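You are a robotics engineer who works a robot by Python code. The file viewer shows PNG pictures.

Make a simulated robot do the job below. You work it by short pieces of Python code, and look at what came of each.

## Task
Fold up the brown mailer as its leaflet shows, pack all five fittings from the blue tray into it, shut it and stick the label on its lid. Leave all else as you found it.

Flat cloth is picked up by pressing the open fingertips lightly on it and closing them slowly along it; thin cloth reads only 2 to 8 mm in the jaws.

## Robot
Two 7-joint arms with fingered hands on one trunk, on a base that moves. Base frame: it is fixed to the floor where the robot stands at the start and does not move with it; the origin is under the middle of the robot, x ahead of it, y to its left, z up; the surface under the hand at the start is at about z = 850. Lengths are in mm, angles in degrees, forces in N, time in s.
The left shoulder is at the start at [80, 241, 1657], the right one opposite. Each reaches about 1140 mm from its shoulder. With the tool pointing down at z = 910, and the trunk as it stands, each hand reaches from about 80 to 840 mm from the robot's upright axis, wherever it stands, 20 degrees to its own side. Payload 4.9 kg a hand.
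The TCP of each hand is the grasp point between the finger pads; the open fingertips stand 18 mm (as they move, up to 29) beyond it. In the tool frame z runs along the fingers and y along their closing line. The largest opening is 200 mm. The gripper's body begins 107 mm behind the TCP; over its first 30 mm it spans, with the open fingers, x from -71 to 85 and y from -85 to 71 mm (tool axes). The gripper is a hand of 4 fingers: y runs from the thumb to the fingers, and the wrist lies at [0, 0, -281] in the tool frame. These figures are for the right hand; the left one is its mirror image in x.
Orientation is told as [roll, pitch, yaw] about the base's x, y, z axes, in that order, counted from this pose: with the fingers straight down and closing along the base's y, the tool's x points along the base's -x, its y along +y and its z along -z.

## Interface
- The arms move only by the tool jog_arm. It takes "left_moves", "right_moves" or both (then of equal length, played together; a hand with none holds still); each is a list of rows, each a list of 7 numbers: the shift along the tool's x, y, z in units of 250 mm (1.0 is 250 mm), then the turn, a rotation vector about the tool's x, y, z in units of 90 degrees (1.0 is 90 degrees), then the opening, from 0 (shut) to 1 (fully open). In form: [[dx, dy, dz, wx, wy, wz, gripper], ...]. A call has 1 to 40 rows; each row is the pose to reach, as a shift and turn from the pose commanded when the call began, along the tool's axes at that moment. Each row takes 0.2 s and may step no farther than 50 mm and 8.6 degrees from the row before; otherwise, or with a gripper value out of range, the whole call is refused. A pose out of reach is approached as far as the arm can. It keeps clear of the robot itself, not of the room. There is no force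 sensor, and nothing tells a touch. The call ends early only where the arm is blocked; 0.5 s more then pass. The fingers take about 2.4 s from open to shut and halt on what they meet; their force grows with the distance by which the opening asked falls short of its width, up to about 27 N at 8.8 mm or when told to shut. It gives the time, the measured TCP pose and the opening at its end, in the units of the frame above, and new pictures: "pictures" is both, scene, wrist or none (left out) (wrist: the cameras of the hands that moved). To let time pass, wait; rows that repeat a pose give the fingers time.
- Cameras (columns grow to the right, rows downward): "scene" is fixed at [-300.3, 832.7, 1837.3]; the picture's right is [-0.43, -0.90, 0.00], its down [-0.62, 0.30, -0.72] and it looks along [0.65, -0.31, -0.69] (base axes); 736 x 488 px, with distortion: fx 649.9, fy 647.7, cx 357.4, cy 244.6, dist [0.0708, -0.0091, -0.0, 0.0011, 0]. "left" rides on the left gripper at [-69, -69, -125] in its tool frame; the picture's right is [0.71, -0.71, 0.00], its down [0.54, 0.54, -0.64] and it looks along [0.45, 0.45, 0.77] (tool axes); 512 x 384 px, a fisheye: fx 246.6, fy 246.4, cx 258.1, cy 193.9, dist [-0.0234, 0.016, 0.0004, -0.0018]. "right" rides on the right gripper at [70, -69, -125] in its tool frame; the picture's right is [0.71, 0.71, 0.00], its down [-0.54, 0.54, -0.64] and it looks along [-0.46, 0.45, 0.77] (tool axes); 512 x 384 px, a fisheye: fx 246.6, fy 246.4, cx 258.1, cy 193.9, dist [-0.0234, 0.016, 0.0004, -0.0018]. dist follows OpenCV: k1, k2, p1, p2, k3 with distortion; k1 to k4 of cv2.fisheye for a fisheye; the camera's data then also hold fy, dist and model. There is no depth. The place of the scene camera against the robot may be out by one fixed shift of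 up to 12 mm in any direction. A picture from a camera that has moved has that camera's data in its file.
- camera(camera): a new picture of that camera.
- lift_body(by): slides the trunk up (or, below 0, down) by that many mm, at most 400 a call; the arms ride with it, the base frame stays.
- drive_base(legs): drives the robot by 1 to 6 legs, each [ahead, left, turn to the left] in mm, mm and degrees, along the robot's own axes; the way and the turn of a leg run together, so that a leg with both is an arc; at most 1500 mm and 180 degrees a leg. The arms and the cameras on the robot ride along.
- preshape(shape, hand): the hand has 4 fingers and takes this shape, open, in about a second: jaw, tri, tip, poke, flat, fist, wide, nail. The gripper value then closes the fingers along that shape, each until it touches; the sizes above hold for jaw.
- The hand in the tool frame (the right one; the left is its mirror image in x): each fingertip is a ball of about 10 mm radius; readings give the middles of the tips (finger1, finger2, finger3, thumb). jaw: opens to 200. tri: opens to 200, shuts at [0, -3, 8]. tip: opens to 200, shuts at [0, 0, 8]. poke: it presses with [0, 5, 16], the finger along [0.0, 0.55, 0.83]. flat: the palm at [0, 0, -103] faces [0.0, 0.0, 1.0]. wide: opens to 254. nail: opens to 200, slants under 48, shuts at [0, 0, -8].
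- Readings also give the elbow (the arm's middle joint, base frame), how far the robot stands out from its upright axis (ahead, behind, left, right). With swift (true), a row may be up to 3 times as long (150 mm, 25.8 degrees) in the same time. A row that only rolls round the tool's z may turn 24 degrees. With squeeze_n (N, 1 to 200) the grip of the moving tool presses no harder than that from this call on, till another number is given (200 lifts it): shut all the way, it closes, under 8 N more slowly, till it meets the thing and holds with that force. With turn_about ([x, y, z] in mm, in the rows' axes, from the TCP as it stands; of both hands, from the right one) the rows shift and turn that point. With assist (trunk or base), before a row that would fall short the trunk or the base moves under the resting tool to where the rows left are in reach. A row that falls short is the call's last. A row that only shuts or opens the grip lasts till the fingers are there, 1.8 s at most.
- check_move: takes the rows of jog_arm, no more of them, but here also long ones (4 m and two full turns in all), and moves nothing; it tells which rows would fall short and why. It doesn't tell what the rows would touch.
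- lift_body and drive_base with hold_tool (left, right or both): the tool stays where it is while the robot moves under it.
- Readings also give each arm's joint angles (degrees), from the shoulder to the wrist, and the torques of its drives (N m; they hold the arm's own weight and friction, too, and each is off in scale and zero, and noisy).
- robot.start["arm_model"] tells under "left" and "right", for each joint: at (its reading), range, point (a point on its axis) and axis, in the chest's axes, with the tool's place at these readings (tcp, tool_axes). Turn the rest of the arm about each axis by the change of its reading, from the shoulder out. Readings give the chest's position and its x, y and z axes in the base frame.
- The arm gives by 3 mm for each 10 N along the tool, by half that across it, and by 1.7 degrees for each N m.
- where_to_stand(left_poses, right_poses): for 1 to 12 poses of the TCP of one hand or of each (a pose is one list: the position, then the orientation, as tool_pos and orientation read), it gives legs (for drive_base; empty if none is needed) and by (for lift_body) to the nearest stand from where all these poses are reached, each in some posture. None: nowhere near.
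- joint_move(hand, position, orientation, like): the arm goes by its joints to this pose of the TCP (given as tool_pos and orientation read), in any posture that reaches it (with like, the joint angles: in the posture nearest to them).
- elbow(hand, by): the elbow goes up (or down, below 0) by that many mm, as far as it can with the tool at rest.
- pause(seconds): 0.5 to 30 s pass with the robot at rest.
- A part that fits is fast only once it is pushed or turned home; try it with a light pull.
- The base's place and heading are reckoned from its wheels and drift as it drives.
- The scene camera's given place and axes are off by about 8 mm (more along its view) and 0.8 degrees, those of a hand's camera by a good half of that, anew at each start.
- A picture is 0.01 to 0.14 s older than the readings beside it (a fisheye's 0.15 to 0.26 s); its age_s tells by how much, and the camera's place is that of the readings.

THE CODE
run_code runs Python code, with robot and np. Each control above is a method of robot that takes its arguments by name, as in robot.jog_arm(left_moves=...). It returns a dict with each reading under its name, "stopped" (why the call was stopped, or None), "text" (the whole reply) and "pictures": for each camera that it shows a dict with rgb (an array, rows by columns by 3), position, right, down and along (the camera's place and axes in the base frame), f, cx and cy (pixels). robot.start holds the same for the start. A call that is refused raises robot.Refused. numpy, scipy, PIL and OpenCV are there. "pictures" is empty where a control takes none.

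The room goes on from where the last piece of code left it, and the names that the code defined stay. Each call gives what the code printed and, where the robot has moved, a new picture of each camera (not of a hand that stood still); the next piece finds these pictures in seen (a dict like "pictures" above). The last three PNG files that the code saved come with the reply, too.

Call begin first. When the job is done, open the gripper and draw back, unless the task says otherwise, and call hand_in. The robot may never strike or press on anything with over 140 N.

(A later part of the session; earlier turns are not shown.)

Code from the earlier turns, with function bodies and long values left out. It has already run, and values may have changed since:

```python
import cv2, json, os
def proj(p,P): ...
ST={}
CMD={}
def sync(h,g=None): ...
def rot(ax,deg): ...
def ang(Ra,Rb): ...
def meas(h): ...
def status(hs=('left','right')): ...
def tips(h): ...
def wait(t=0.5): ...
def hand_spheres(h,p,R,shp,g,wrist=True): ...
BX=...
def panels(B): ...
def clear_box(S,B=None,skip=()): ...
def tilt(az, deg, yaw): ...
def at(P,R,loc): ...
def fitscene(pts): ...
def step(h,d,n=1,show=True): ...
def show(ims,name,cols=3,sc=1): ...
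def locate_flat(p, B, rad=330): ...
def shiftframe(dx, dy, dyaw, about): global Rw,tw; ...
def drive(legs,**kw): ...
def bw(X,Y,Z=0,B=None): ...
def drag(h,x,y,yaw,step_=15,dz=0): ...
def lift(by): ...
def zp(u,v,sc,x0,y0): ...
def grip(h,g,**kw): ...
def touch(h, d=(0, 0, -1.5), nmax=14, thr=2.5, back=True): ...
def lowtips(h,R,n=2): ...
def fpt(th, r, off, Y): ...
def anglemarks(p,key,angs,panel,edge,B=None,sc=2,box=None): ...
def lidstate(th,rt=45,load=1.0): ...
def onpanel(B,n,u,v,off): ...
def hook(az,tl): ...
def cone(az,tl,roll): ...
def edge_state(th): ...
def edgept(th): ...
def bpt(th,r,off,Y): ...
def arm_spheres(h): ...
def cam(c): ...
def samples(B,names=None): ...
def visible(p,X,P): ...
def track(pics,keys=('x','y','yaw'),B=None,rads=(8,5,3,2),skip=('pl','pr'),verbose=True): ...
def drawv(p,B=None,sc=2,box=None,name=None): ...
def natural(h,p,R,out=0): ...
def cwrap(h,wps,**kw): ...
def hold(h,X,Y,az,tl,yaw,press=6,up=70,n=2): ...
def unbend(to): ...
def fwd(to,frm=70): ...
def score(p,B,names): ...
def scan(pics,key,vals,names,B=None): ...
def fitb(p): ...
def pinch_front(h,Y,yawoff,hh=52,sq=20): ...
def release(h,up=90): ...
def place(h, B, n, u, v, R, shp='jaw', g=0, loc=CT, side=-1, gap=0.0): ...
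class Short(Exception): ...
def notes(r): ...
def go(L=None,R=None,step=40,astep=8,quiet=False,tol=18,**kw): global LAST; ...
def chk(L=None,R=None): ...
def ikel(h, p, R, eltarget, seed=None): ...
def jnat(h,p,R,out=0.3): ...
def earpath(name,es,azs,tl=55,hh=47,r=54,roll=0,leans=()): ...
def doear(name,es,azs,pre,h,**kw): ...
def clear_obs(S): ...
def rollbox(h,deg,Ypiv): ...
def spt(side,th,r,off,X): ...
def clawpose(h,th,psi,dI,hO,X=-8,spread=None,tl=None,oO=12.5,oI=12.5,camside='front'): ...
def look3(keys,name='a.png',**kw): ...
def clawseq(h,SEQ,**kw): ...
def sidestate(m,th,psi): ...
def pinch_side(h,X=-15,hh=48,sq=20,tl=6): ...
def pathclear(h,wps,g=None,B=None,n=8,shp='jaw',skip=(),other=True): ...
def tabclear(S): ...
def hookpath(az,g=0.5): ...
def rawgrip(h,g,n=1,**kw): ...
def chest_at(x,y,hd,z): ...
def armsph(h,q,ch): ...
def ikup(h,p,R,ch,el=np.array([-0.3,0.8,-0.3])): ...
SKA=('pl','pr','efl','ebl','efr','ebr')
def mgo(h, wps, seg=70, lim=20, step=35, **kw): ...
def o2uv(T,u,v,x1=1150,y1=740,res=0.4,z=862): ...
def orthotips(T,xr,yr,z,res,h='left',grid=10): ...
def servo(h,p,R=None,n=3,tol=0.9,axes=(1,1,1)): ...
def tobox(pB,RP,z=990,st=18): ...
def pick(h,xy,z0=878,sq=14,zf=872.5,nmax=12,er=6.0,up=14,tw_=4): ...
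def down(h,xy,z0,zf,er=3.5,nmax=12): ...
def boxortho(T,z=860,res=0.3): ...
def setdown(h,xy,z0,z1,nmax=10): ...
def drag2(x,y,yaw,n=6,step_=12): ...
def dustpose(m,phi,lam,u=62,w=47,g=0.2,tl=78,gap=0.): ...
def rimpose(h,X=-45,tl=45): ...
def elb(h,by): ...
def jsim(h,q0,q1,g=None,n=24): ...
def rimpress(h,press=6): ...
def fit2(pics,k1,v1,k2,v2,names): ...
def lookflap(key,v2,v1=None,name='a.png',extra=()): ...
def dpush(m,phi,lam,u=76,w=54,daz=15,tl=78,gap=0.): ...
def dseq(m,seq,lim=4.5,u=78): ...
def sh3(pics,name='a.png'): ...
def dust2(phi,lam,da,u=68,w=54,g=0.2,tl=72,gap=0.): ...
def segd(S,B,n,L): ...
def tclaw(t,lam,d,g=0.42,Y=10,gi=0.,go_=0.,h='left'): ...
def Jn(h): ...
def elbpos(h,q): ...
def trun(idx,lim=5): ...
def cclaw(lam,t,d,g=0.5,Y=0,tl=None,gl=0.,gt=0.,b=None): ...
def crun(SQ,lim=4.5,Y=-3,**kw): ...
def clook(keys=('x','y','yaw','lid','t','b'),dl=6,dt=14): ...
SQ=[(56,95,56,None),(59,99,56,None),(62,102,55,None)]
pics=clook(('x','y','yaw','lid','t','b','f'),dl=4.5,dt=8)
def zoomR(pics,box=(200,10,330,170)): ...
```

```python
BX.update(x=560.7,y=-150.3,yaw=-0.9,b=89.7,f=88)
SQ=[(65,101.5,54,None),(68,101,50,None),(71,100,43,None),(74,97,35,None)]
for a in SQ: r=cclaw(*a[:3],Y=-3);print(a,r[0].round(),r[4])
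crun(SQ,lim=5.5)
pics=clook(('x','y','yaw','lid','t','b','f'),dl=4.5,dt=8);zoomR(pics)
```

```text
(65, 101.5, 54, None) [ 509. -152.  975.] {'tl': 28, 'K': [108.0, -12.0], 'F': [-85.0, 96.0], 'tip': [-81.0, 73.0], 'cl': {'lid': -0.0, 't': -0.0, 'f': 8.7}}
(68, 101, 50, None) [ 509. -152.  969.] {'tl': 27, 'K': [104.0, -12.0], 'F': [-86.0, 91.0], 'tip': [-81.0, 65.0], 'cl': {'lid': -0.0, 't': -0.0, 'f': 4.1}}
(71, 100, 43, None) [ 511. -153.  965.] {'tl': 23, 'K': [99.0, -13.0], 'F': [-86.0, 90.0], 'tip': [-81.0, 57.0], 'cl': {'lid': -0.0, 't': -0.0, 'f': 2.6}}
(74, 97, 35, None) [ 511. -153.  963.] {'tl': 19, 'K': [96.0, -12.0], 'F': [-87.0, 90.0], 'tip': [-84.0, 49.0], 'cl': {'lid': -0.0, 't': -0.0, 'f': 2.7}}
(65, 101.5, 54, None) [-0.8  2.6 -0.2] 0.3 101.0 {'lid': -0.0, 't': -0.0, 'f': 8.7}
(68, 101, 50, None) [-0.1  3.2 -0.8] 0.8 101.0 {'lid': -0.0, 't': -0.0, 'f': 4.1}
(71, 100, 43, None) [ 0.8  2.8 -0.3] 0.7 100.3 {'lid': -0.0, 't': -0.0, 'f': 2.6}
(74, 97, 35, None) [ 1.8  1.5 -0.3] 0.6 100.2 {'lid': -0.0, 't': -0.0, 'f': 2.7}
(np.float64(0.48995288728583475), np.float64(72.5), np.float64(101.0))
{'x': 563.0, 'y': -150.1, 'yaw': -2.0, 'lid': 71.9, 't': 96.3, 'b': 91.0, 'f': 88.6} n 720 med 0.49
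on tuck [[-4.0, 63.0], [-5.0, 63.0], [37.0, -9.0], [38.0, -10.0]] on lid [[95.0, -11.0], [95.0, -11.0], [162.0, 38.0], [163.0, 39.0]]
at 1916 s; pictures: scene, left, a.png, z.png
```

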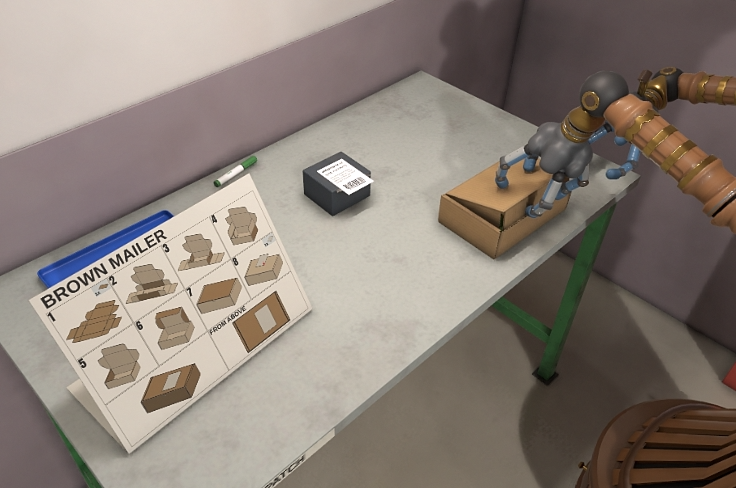

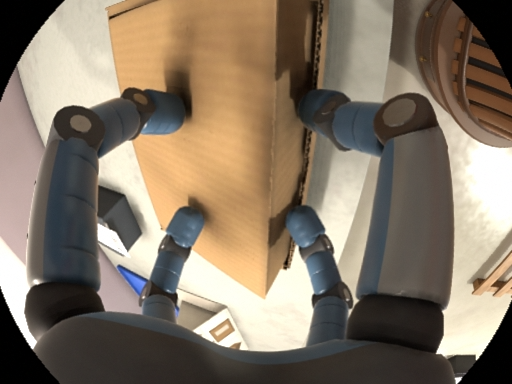

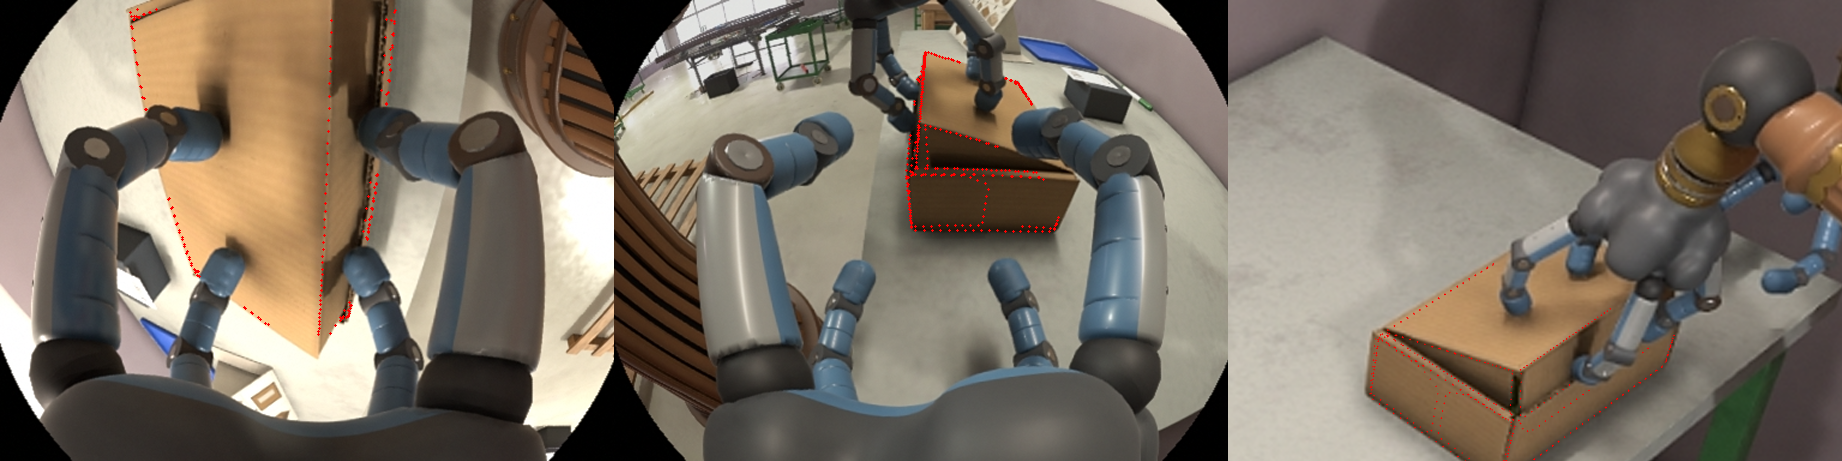

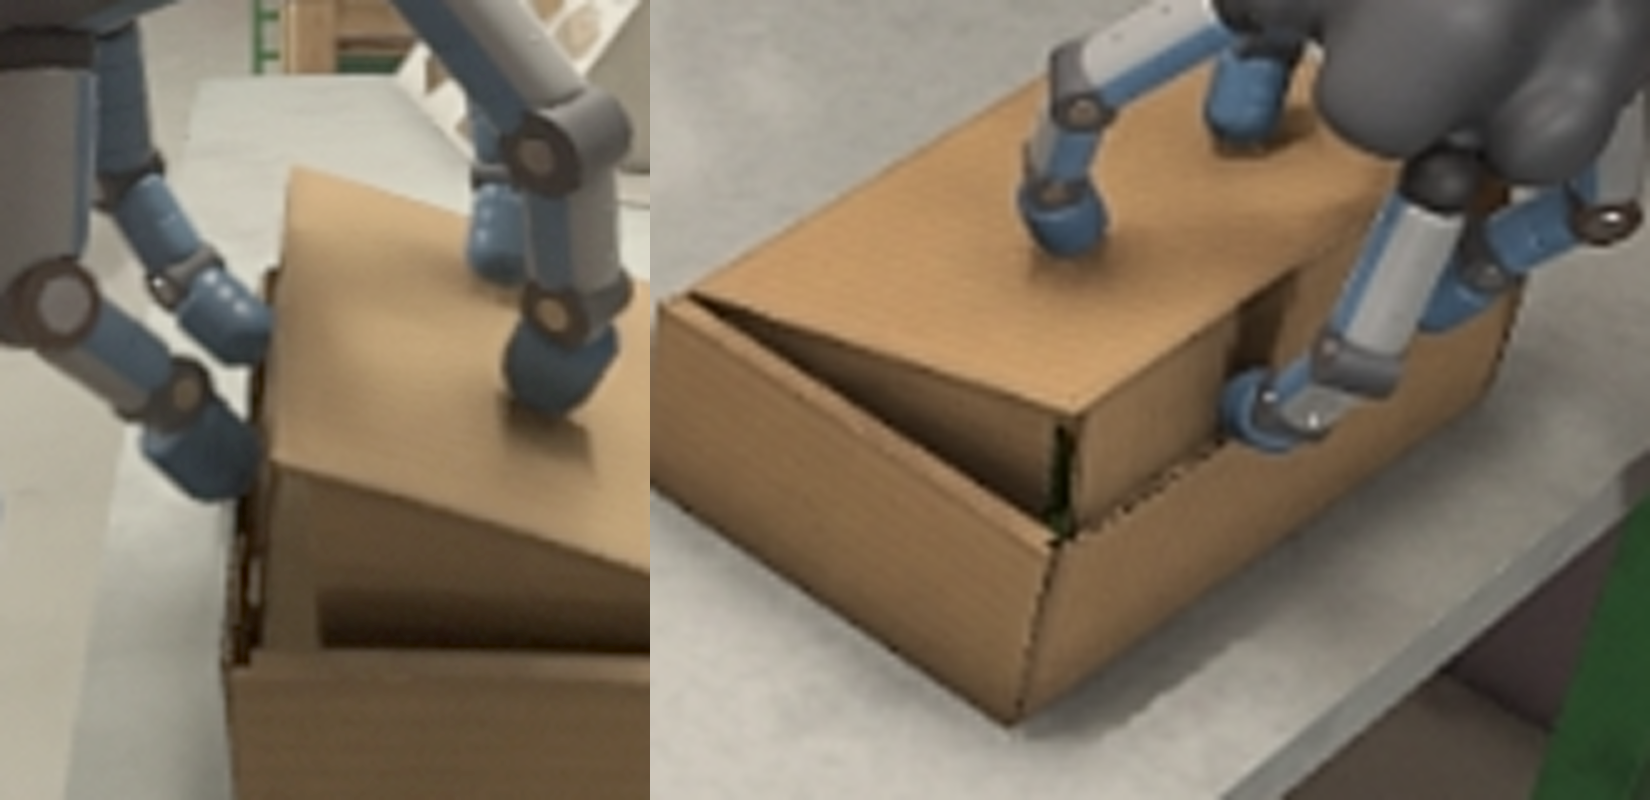

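```python
BX.update(b=90,lid=73)
def lpose(lam,u,tl,g=0.5,Y=0,gl=0.):
    B=dict(BX,lid=lam,t=90+(90-lam)*0.45);s=(10+100*g)*np.sqrt(2);Rz_=rot([0,0,1],BX['yaw'])
    K=onpanel(B,'lid',u,Y,-12.5-gl);F=K-Rz_@np.array([np.cos(np.radians(tl)),0,np.sin(np.radians(tl))])*s
    R=tilt(180+BX['yaw'],tl,-45+BX['yaw']);p=at((F+K)/2,R,[0,0,8])
    return p,R,g,B,clear_box(hand_spheres('left',p,R,'jaw',g),B)
SQ=[(74,104,16),(77,108,11),(80,110,6),(83,112,2),(86,113,-1),(88,113,-2)]
chk(L=[lpose(*a)[:3] for a in SQ])
for a in SQ:
    p,R,g,B,c=lpose(*a);go(L=[(p,R,g)],step=5,astep=2.5,quiet=True);e=meas('left')[0]-p;print(a,e.round(1),round(ang(meas('left')[1],R),1),c)
    BX.update(lid=B['lid'],t=B['t'])
    if e[2]>3.5 or np.linalg.norm(e)>5.5: print('stop');break
pics=[cam('left'),cam('right'),cam('scene')]
track(pics,['x','y','yaw','lid','b','f'],rads=(4,3,2),skip=SKA);sh3(pics);zoomR(pics)
```

```text
left hand would fall short: row 5, 6 (row 5: joint 1 at its end (1 is at the shoulder); short by 3.0 mm and 2.0 degrees; another posture of the arm reaches the last pose; with assist the robot looks for a place from which the rows are in reach)
(74, 104, 16) [ 2.6  1.3 -1.1] 0.8 {'lid': -0.0, 't': 10.4, 'f': 11.4}
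(77, 108, 11) [ 0.7  2.3 -0.2] 0.6 {'lid': -0.0, 't': 18.1, 'f': 18.4}
(80, 110, 6) [ 1.8 -0.3 -0.4] 0.6 {'lid': 0.0, 't': 22.8, 'f': 23.3}
(83, 112, 2) [1.7 1.3 0.1] 0.5 {'lid': 0.0}
(86, 113, -1) [1.9 1.5 1.6] 2.7 {'lid': 0.0}
(88, 113, -2) [0.2 0.8 3.8] 3.2 {'lid': 0.0}
stop
{'x': 562.3, 'y': -148.8, 'yaw': -1.8, 'lid': 87.3, 'b': 90.6, 'f': 89.1} n 797 med 0.52
at 1922 s; pictures: scene, left, a.png, z.png
```

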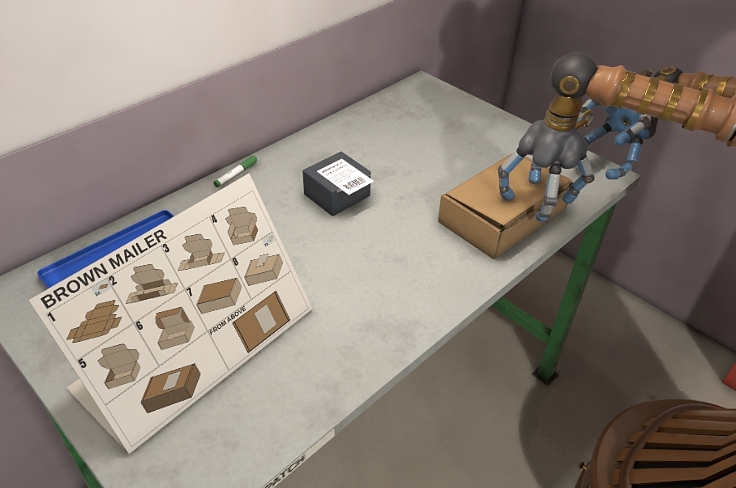

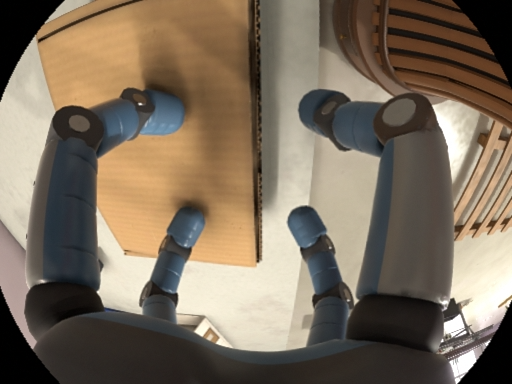

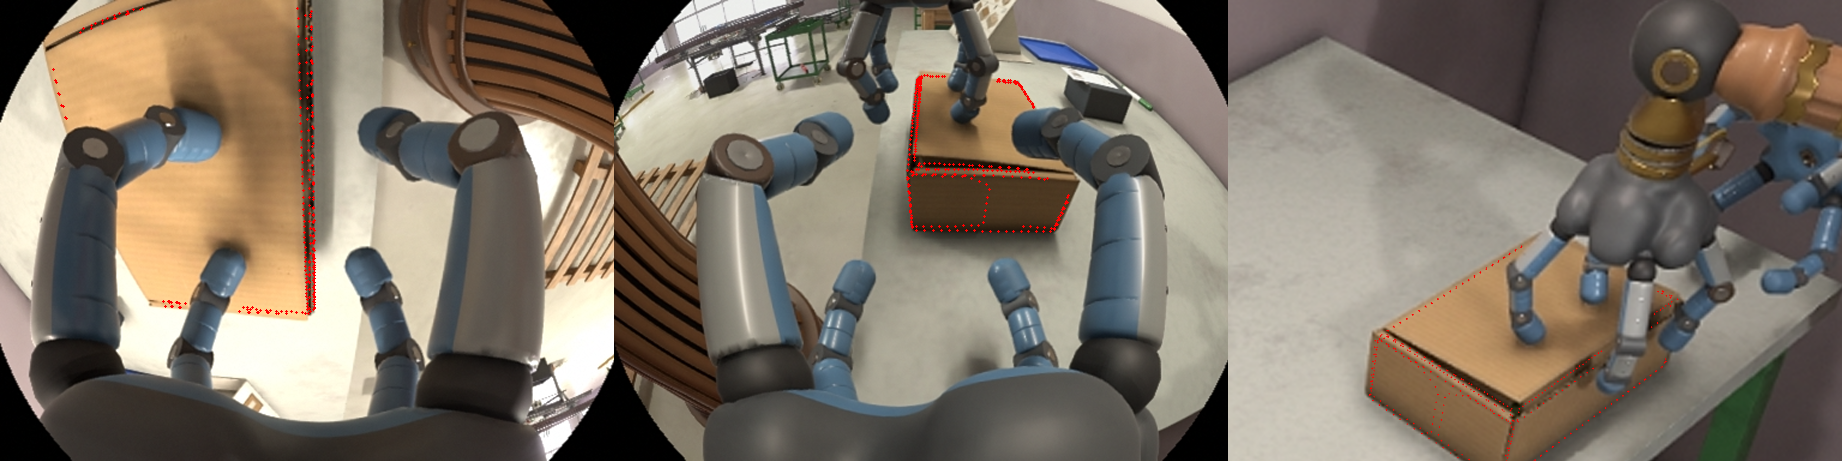

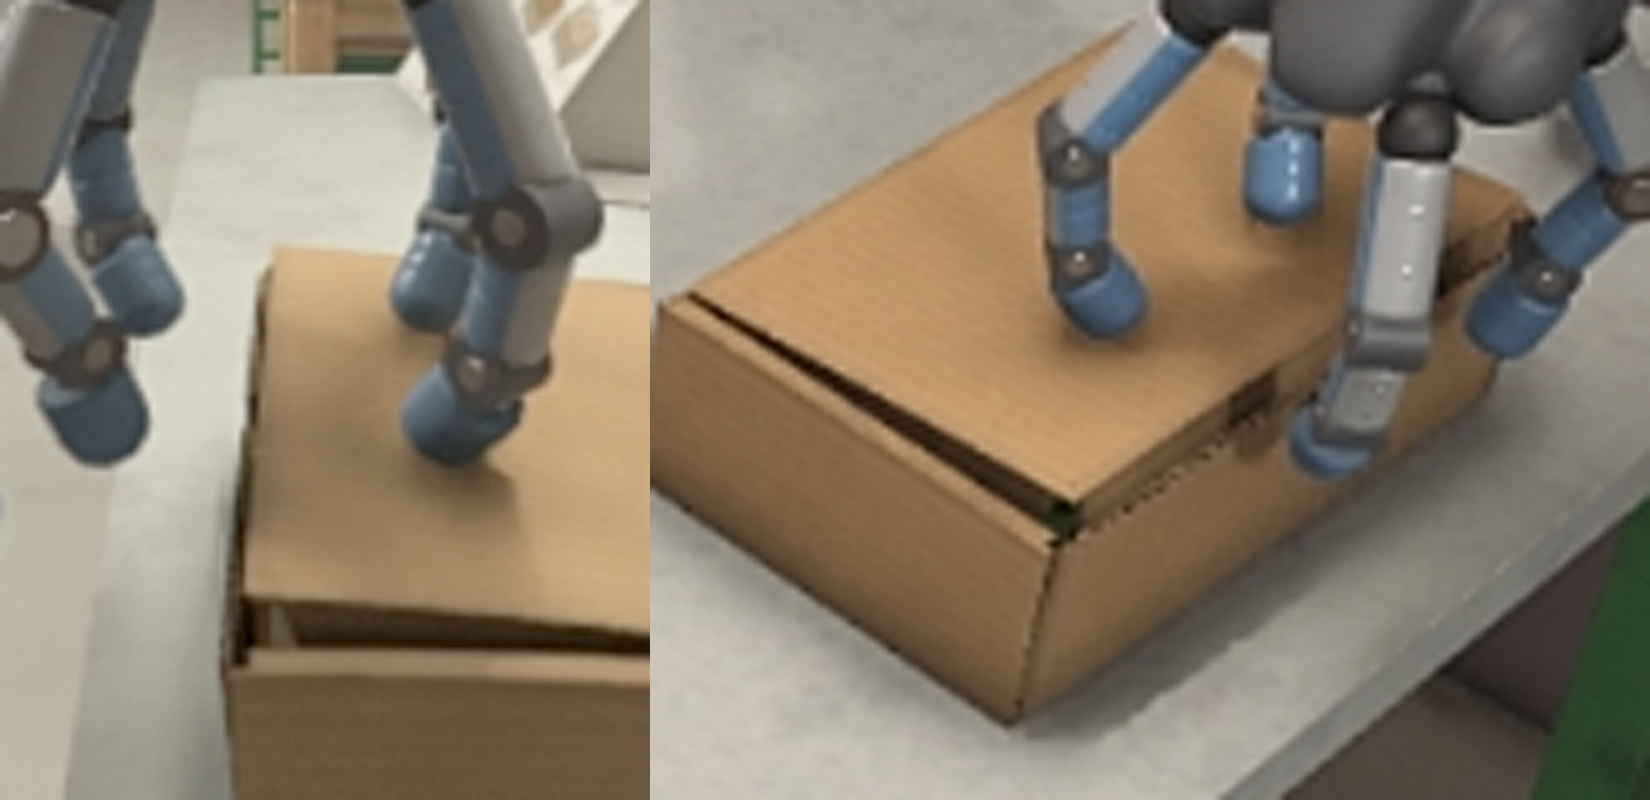

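```python
status();print(ST['left_joint torques'],tips('left').round(1));print(LAST['text'][:400])
for tl in(4,10):
    chk(L=[lpose(a,113,tl)[:3] for a in(87,90,92)]);print(lpose(90,113,tl)[4])
```

```text
left pos [ 489.9 -146.8  959.7] ori [  0.9  -0.7 -47.3] w 100.3 err [0.2 0.8 3.8] aerr 3.2 J [106 -37 -88  97 -37 -94  20] elb [  89. -279. 1242.]
right pos [ 496.2 -372.5  973.7] ori [ -75.7   44.4 -170.4] w 119.3 err [-1.4 -0.7 -2.8] aerr 0.4 J [ 52  18 -55  62  95 -88  28] elb [ 103. -623. 1182.]
[-1.36, -14.34, -6.8, 12.97, 0.34, -0.09, 0.17] [[ 531.4 -190.8  952.2]
 [ 534.1 -106.1  952.1]
 [ 450.3 -103.7  951.2]
 [ 445.8 -187.7  950.7]]
clock: 1921.8
left_tool_pos: [517.4, 14.4, 959.7]
left_orientation: [0.9, -0.7, -28.9]
left_gripper_width: 100.3
left_shape: jaw
left_fingertips: [[-60.4, 0.5, 8.2], [0.0, 59.9, 8.5], [58.6, 0.0, 7.8], [-0.1, -60.3, 8.1]]
left_joint angles: [106.1, -36.9, -88.2, 97.2, -36.6, -93.5, 20.5]
left_joint torques: [-1.36, -14.34, -6.8, 12.97, 0.34, -0.09, 0.17]
left_elbow: [178.8, -238.0, 1241.6]
right_t
every row is in reach
{'lid': 0.0, 'f': 23.0}
every row is in reach
{'lid': 0.0, 'f': 21.3}
at 1922 s; pictures: scene
```

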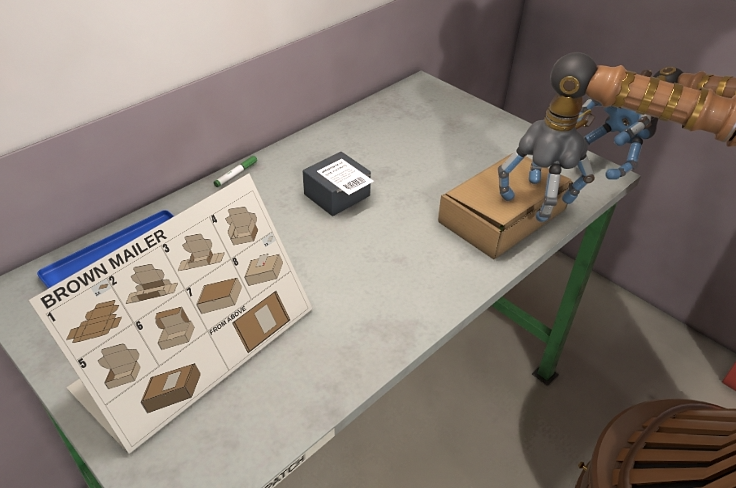

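```python
sync('left',0.5)
for a in[(87,113,6),(88,113,10),(89,113,10),(90,113,10),(91,113,10),(92,113,10),(93,113,10)]:
    p,R,g,B,c=lpose(*a);go(L=[(p,R,g)],step=4,astep=2.5,quiet=True);e=meas('left')[0]-p;print(a,e.round(1),round(ang(meas('left')[1],R),1),tips('left')[:,2].round(1),ST['left_joint torques'],Jn('left').round())
    BX.update(lid=min(90,B['lid']),t=B['t'])
    if e[2]>3.5 or np.linalg.norm(e)>5.5: print('stop');break
pics=[cam('left'),cam('right'),cam('scene')]
track(pics,['x','y','yaw','lid','b','f'],rads=(4,3,2),skip=SKA);sh3(pics);zoomR(pics)
```

```text
(87, 113, 6) [ 0.4  0.2 -0.6] 0.2 [946.6 946.5 937.9 937.4] [-0.38, -12.82, -7.33, 14.21, 0.36, 0.08, 0.12] [101. -35. -84. 100. -32. -89.  21.]
(88, 113, 10) [ 0.6 -0.   0. ] 0.2 [945.  944.8 930.9 930.4] [-1.58, -12.17, -6.59, 14.37, 0.63, 0.35, 0.24] [ 96. -34. -80. 102. -30. -85.  22.]
(89, 113, 10) [-0.6  0.6 -2.1] 0.1 [940.9 940.9 926.8 926.1] [-0.91, -11.82, -6.6, 13.93, 0.54, 0.14, 0.14] [ 96. -34. -80. 102. -30. -85.  22.]
(90, 113, 10) [ 0.8  0.3 -0.8] 0.2 [939.6 940.6 926.  925.6] [-0.74, -11.51, -6.63, 14.48, 0.64, 0.23, 0.2] [ 96. -34. -80. 102. -29. -85.  22.]
(91, 113, 10) [ 0.4 -0.7  0.1] 0.2 [938.7 939.5 924.9 924.4] [-1.62, -11.11, -6.51, 12.57, 0.48, 0.09, 0.2] [ 96. -34. -80. 102. -29. -84.  22.]
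(92, 113, 10) [ 0.5 -0.3  1.6] 0.7 [938.6 939.4 924.1 923.5] [-0.96, -10.75, -4.9, 10.54, 0.25, -0.29, 0.19] [ 96. -34. -79. 102. -29. -84.  22.]
(93, 113, 10) [ 0.3 -0.5  3.6] 1.0 [940.2 939.8 924.  923.1] [-2.22, -10.22, -3.7, 7.2, 0.29, -0.69, 0.23] [ 95. -34. -79. 102. -29. -83.  22.]
stop
{'x': 562.9, 'y': -148.6, 'yaw': -1.9, 'lid': 89.4, 'b': 92.2, 'f': 90.0} n 766 med 0.55
at 1928 s; pictures: scene, left, a.png, z.png
```

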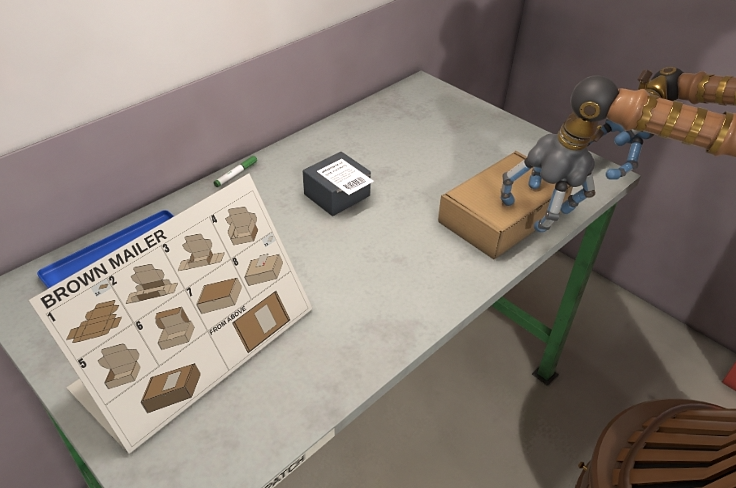

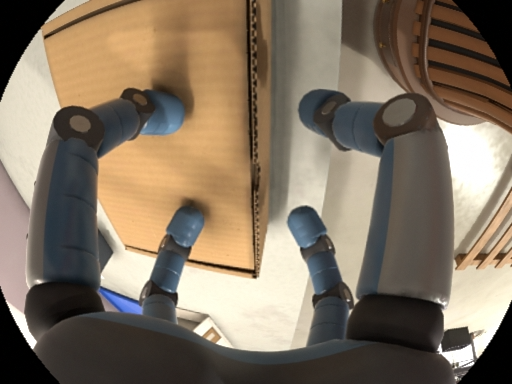

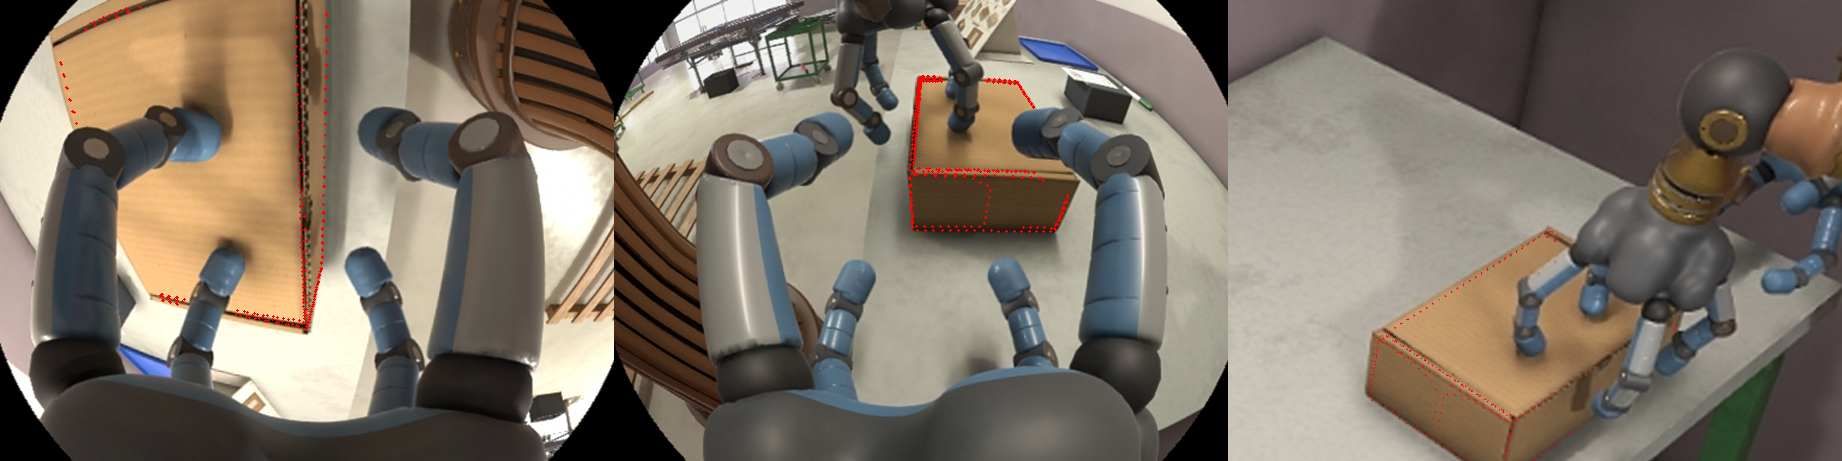

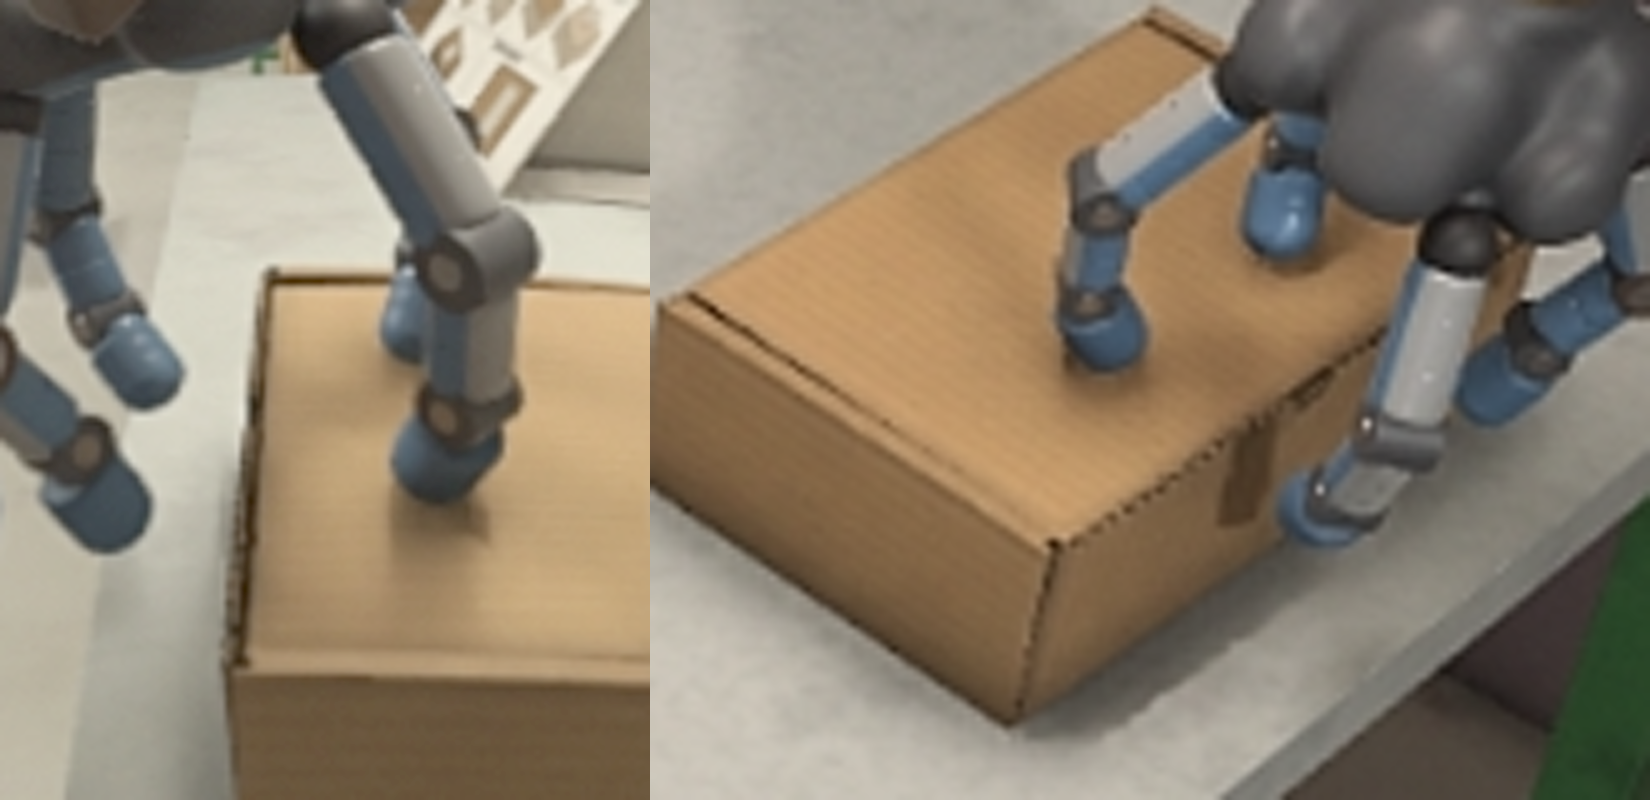

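```python
wait(4)
step('left',[0,0,3],5,False);step('left',[0,0,10],3,False);status(['left']);wait(2)
pics=[cam('left'),cam('right'),cam('scene')]
print(scan(pics,'lid',np.arange(74,93,1.),['lid','t','dl','dr']))
track(pics,['x','y','yaw','lid','b','f'],rads=(4,3,2),skip=SKA);sh3(pics);zoomR(pics)
```

```text
left pos [ 487.8 -146.7  980. ] ori [  7.   -7.  -47.1] w 100.3 err [ 1.8 -0.3 -0.8] aerr 0.2 J [ 97 -35 -82 106 -31 -89  20] elb [  45. -281. 1231.]
89.0
{'x': 563.5, 'y': -149.0, 'yaw': -1.9, 'lid': 88.1, 'b': 92.4, 'f': 89.9} n 855 med 0.52
at 1939 s; pictures: scene, left, a.png, z.png
```

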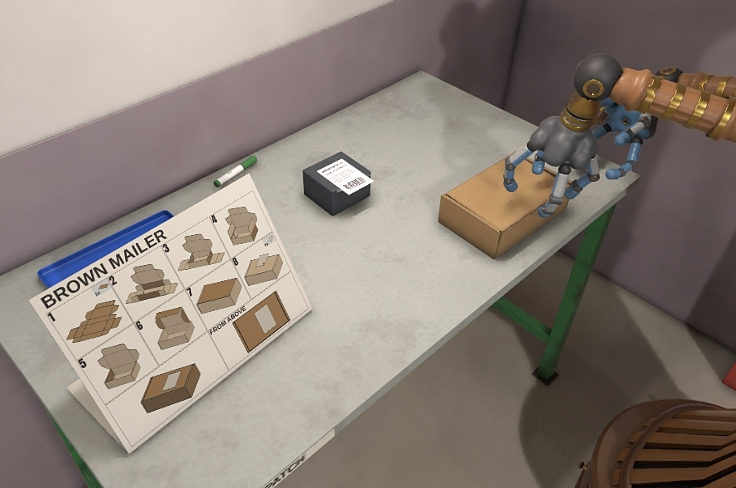

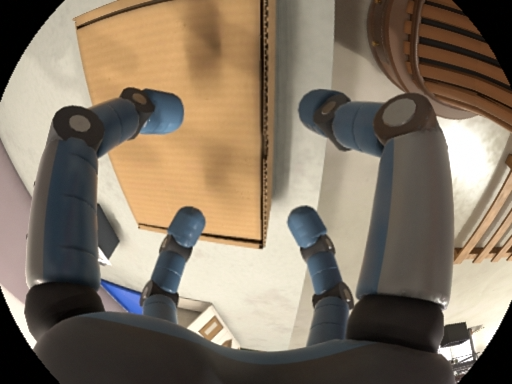

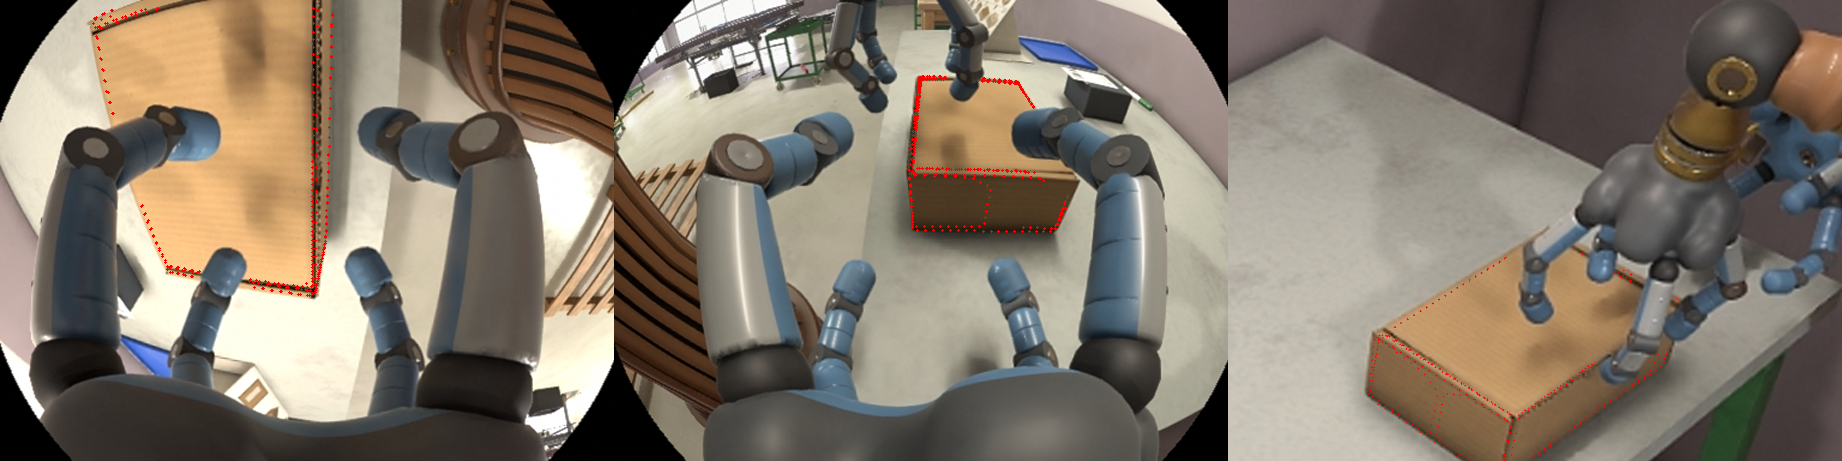

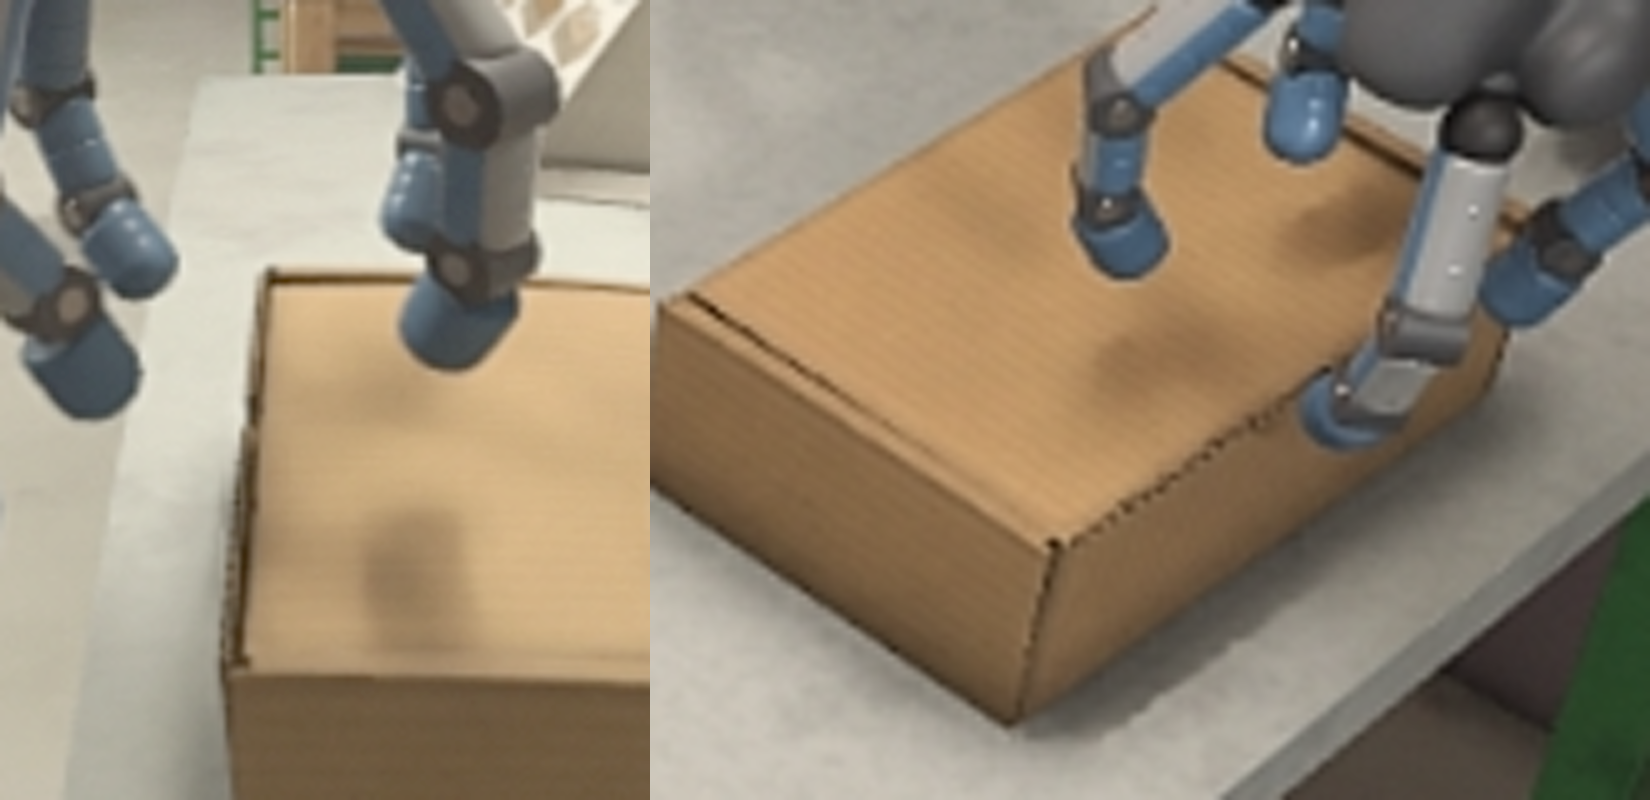

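```python
BX.update(x=563.0,y=-149.5,yaw=-1.9,b=91,f=89,lid=89.5,t=90)
wl=[(np.array([470,-120,1060.]),tilt(170,25,-45),0.6),(np.array([440,0,1120.]),tilt(130,35,-45),0.8),(np.array([460,150,1130.]),tilt(150,30,0),1.0)]
pathclear('left',wl);chk(L=wl)
mgo('left',wl,seg=70,lim=15,step=30)
p=cam('left')
from PIL import Image
Image.fromarray(cv2.resize(p['rgb'],None,fx=2,fy=2,interpolation=cv2.INTER_CUBIC)).save('a.png')
```

```text
[ 470. -120. 1060.] {} other 121 zmin 964 obs 300
[ 440.    0. 1120.] {} other 180 zmin 1023 obs 322
[ 460.  150. 1130.] {} other 304 zmin 1053 obs 286
every row is in reach
left pos [ 459.7  150.1 1126.5] ori [-15.8 -25.7   3.4] w 199.7 err [-0.3  0.1 -3.5] aerr 0.3 J [  89   11  -60  121   36 -105   77] elb [   6.   69. 1162.]
min clearance 285
at 1946 s; pictures: scene, left, a.png
```

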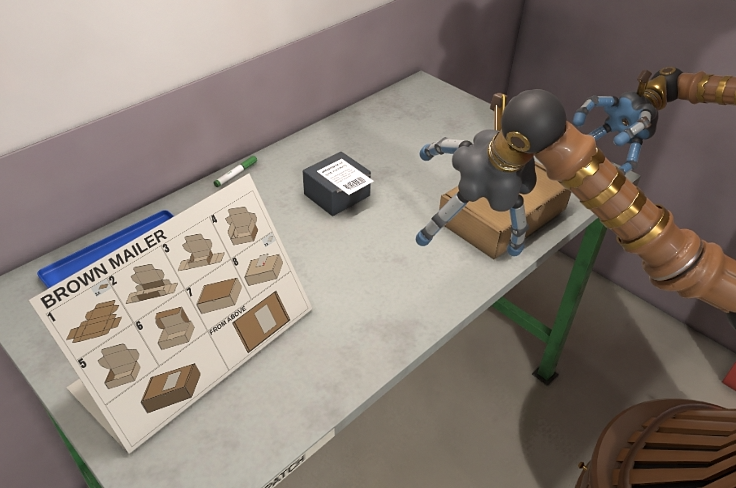

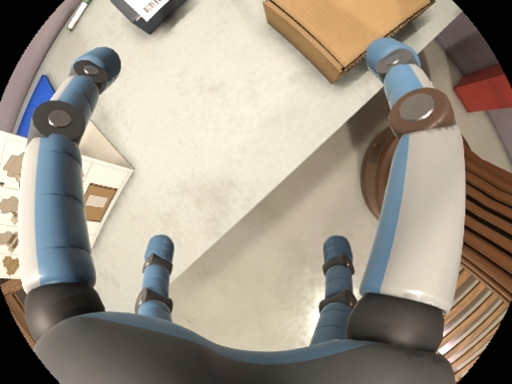

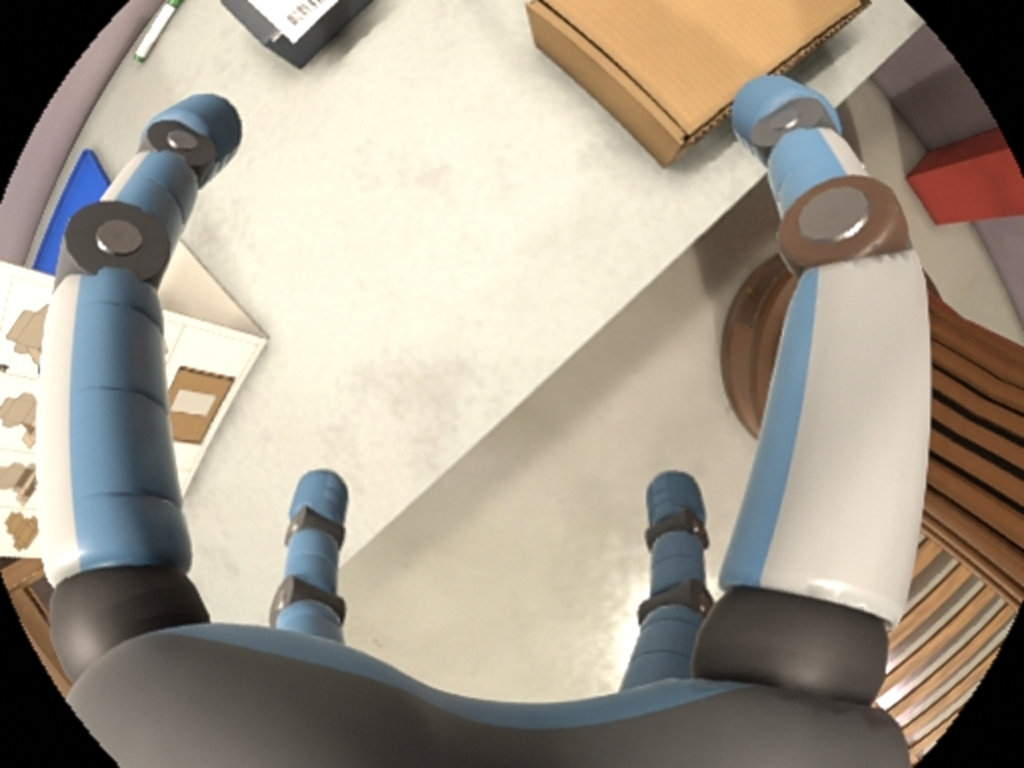

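```python
wl=[(np.array([480,250,1080.]),tilt(175,55,40),1.0),(np.array([520,380,1020.]),tilt(195,75,60),1.0)]
pathclear('left',wl);chk(L=wl)
```

```text
[ 480.  250. 1080.] {} other 409 zmin 1002 obs 228
[ 520.  380. 1020.] {} other 525 zmin 933 obs 154
every row is in reach
at 1946 s; pictures: scene
```

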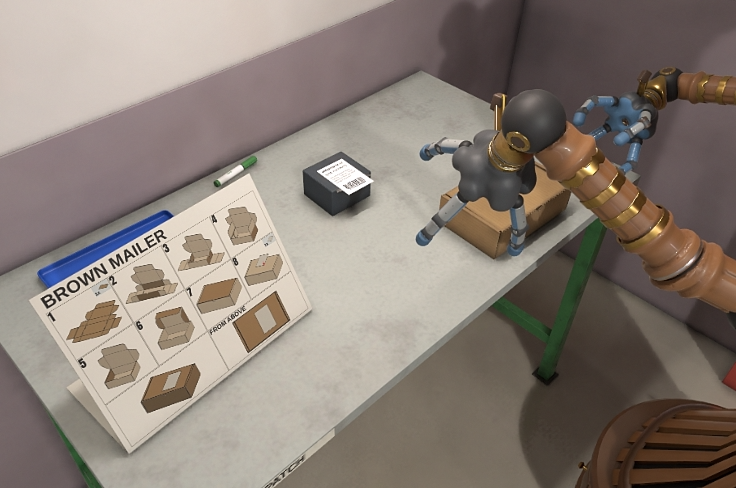

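```python
wl=[(np.array([480,250,1080.]),tilt(175,55,40),1.0),(np.array([570,400,1015.]),tilt(190,72,55),1.0)]
pathclear('left',wl)
mgo('left',wl,seg=70,lim=25,step=30)
pL=cam('left')
o=np.array([651,362,850.]);ex=np.array([629-651,782-362,0.]);ex/=np.linalg.norm(ex)
nx=np.array([ex[1],-ex[0],0]);ev=nx*148+np.array([0,0,275.]);ev/=np.linalg.norm(ev)
def rectL(p,a0=-10,a1=240,v0=-5,v1=200,res=0.25):
    A,V=np.meshgrid(np.arange(a1,a0,-res),np.arange(v1,v0,-res));P=o+A[...,None]*ex+V[...,None]*ev
    uv=np.array(proj(p,P.reshape(-1,3))).reshape(*A.shape,-1)[...,:2].astype(np.float32)
    return cv2.remap(p['rgb'],uv[...,0],uv[...,1],cv2.INTER_CUBIC)
Image.fromarray(rectL(pL)).save('a.png')
```

```text
[ 480.  250. 1080.] {} other 409 zmin 1002 obs 228
[ 570.  400. 1015.] {} other 527 zmin 929 obs 113
left pos [ 569.3  400.6 1013.3] ori [-65.4 -42.1  82.9] w 199.7 err [-0.7  0.6 -1.7] aerr 0.2 J [ 82  10 -40  79  70 -36  65] elb [   9.   66. 1163.]
min clearance 113
at 1952 s; pictures: scene, left, a.png
```

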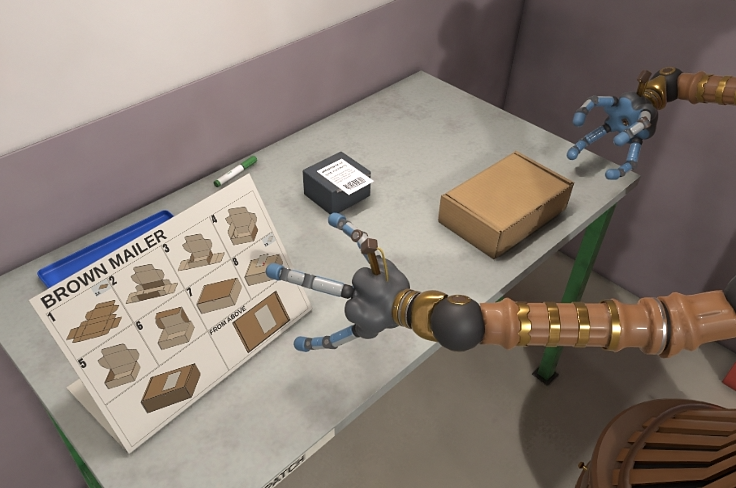

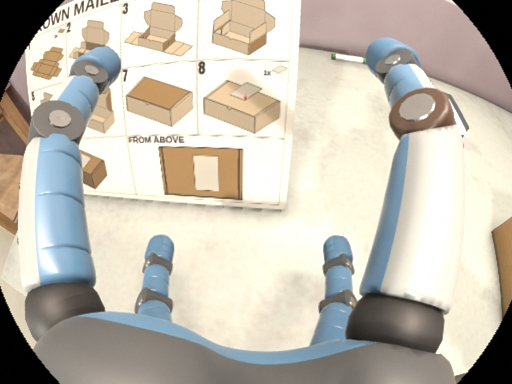

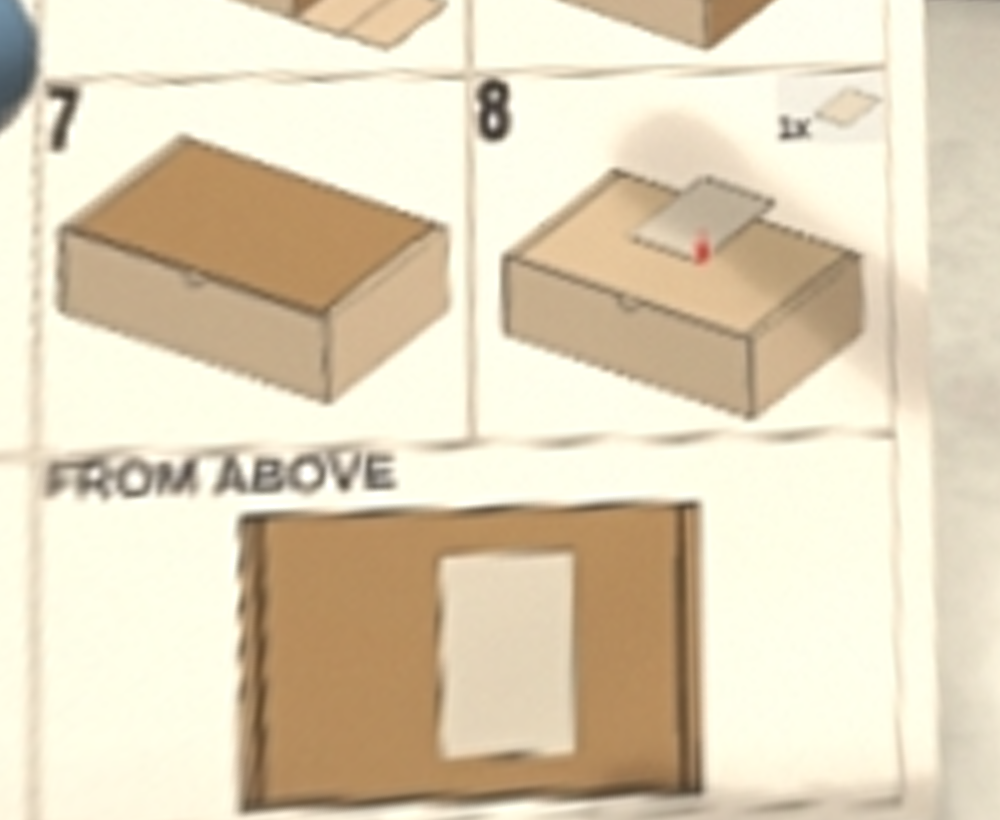

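```python
wl=[(np.array([560,280,1020.]),tilt(185,74,50),1.0),(np.array([660,85,985.]),tilt(180,80,45),1.0)]
pathclear('left',wl);chk(L=wl)
mgo('left',wl,seg=70,lim=25,step=30)
pD=cam('left');pS=cam('scene')
a=cv2.resize(pD['rgb'][40:240,156:356],None,fx=4,fy=4,interpolation=cv2.INTER_CUBIC);b=cv2.resize(pS['rgb'][135:235,290:390],None,fx=8,fy=8,interpolation=cv2.INTER_CUBIC)
Image.fromarray(np.hstack([a,b])).save('a.png')
```

```text
[ 560.  280. 1020.] {} other 539 zmin 929 obs 120
[660.  85. 985.] {'sl': 18.6, 'ebl': 21.0, 'b': 23.5, 'pl': 24.5} other 355 zmin 897 obs 115
every row is in reach
left pos [659.9  84.4 982.6] ori [-75.8 -44.1  79.9] w 199.7 err [-0.1 -0.6 -2.4] aerr 0.2 J [ 73  -3 -54  81  88 -19  41] elb [   2.  -45. 1151.]
min clearance 115
at 1959 s; pictures: scene, left, a.png
```

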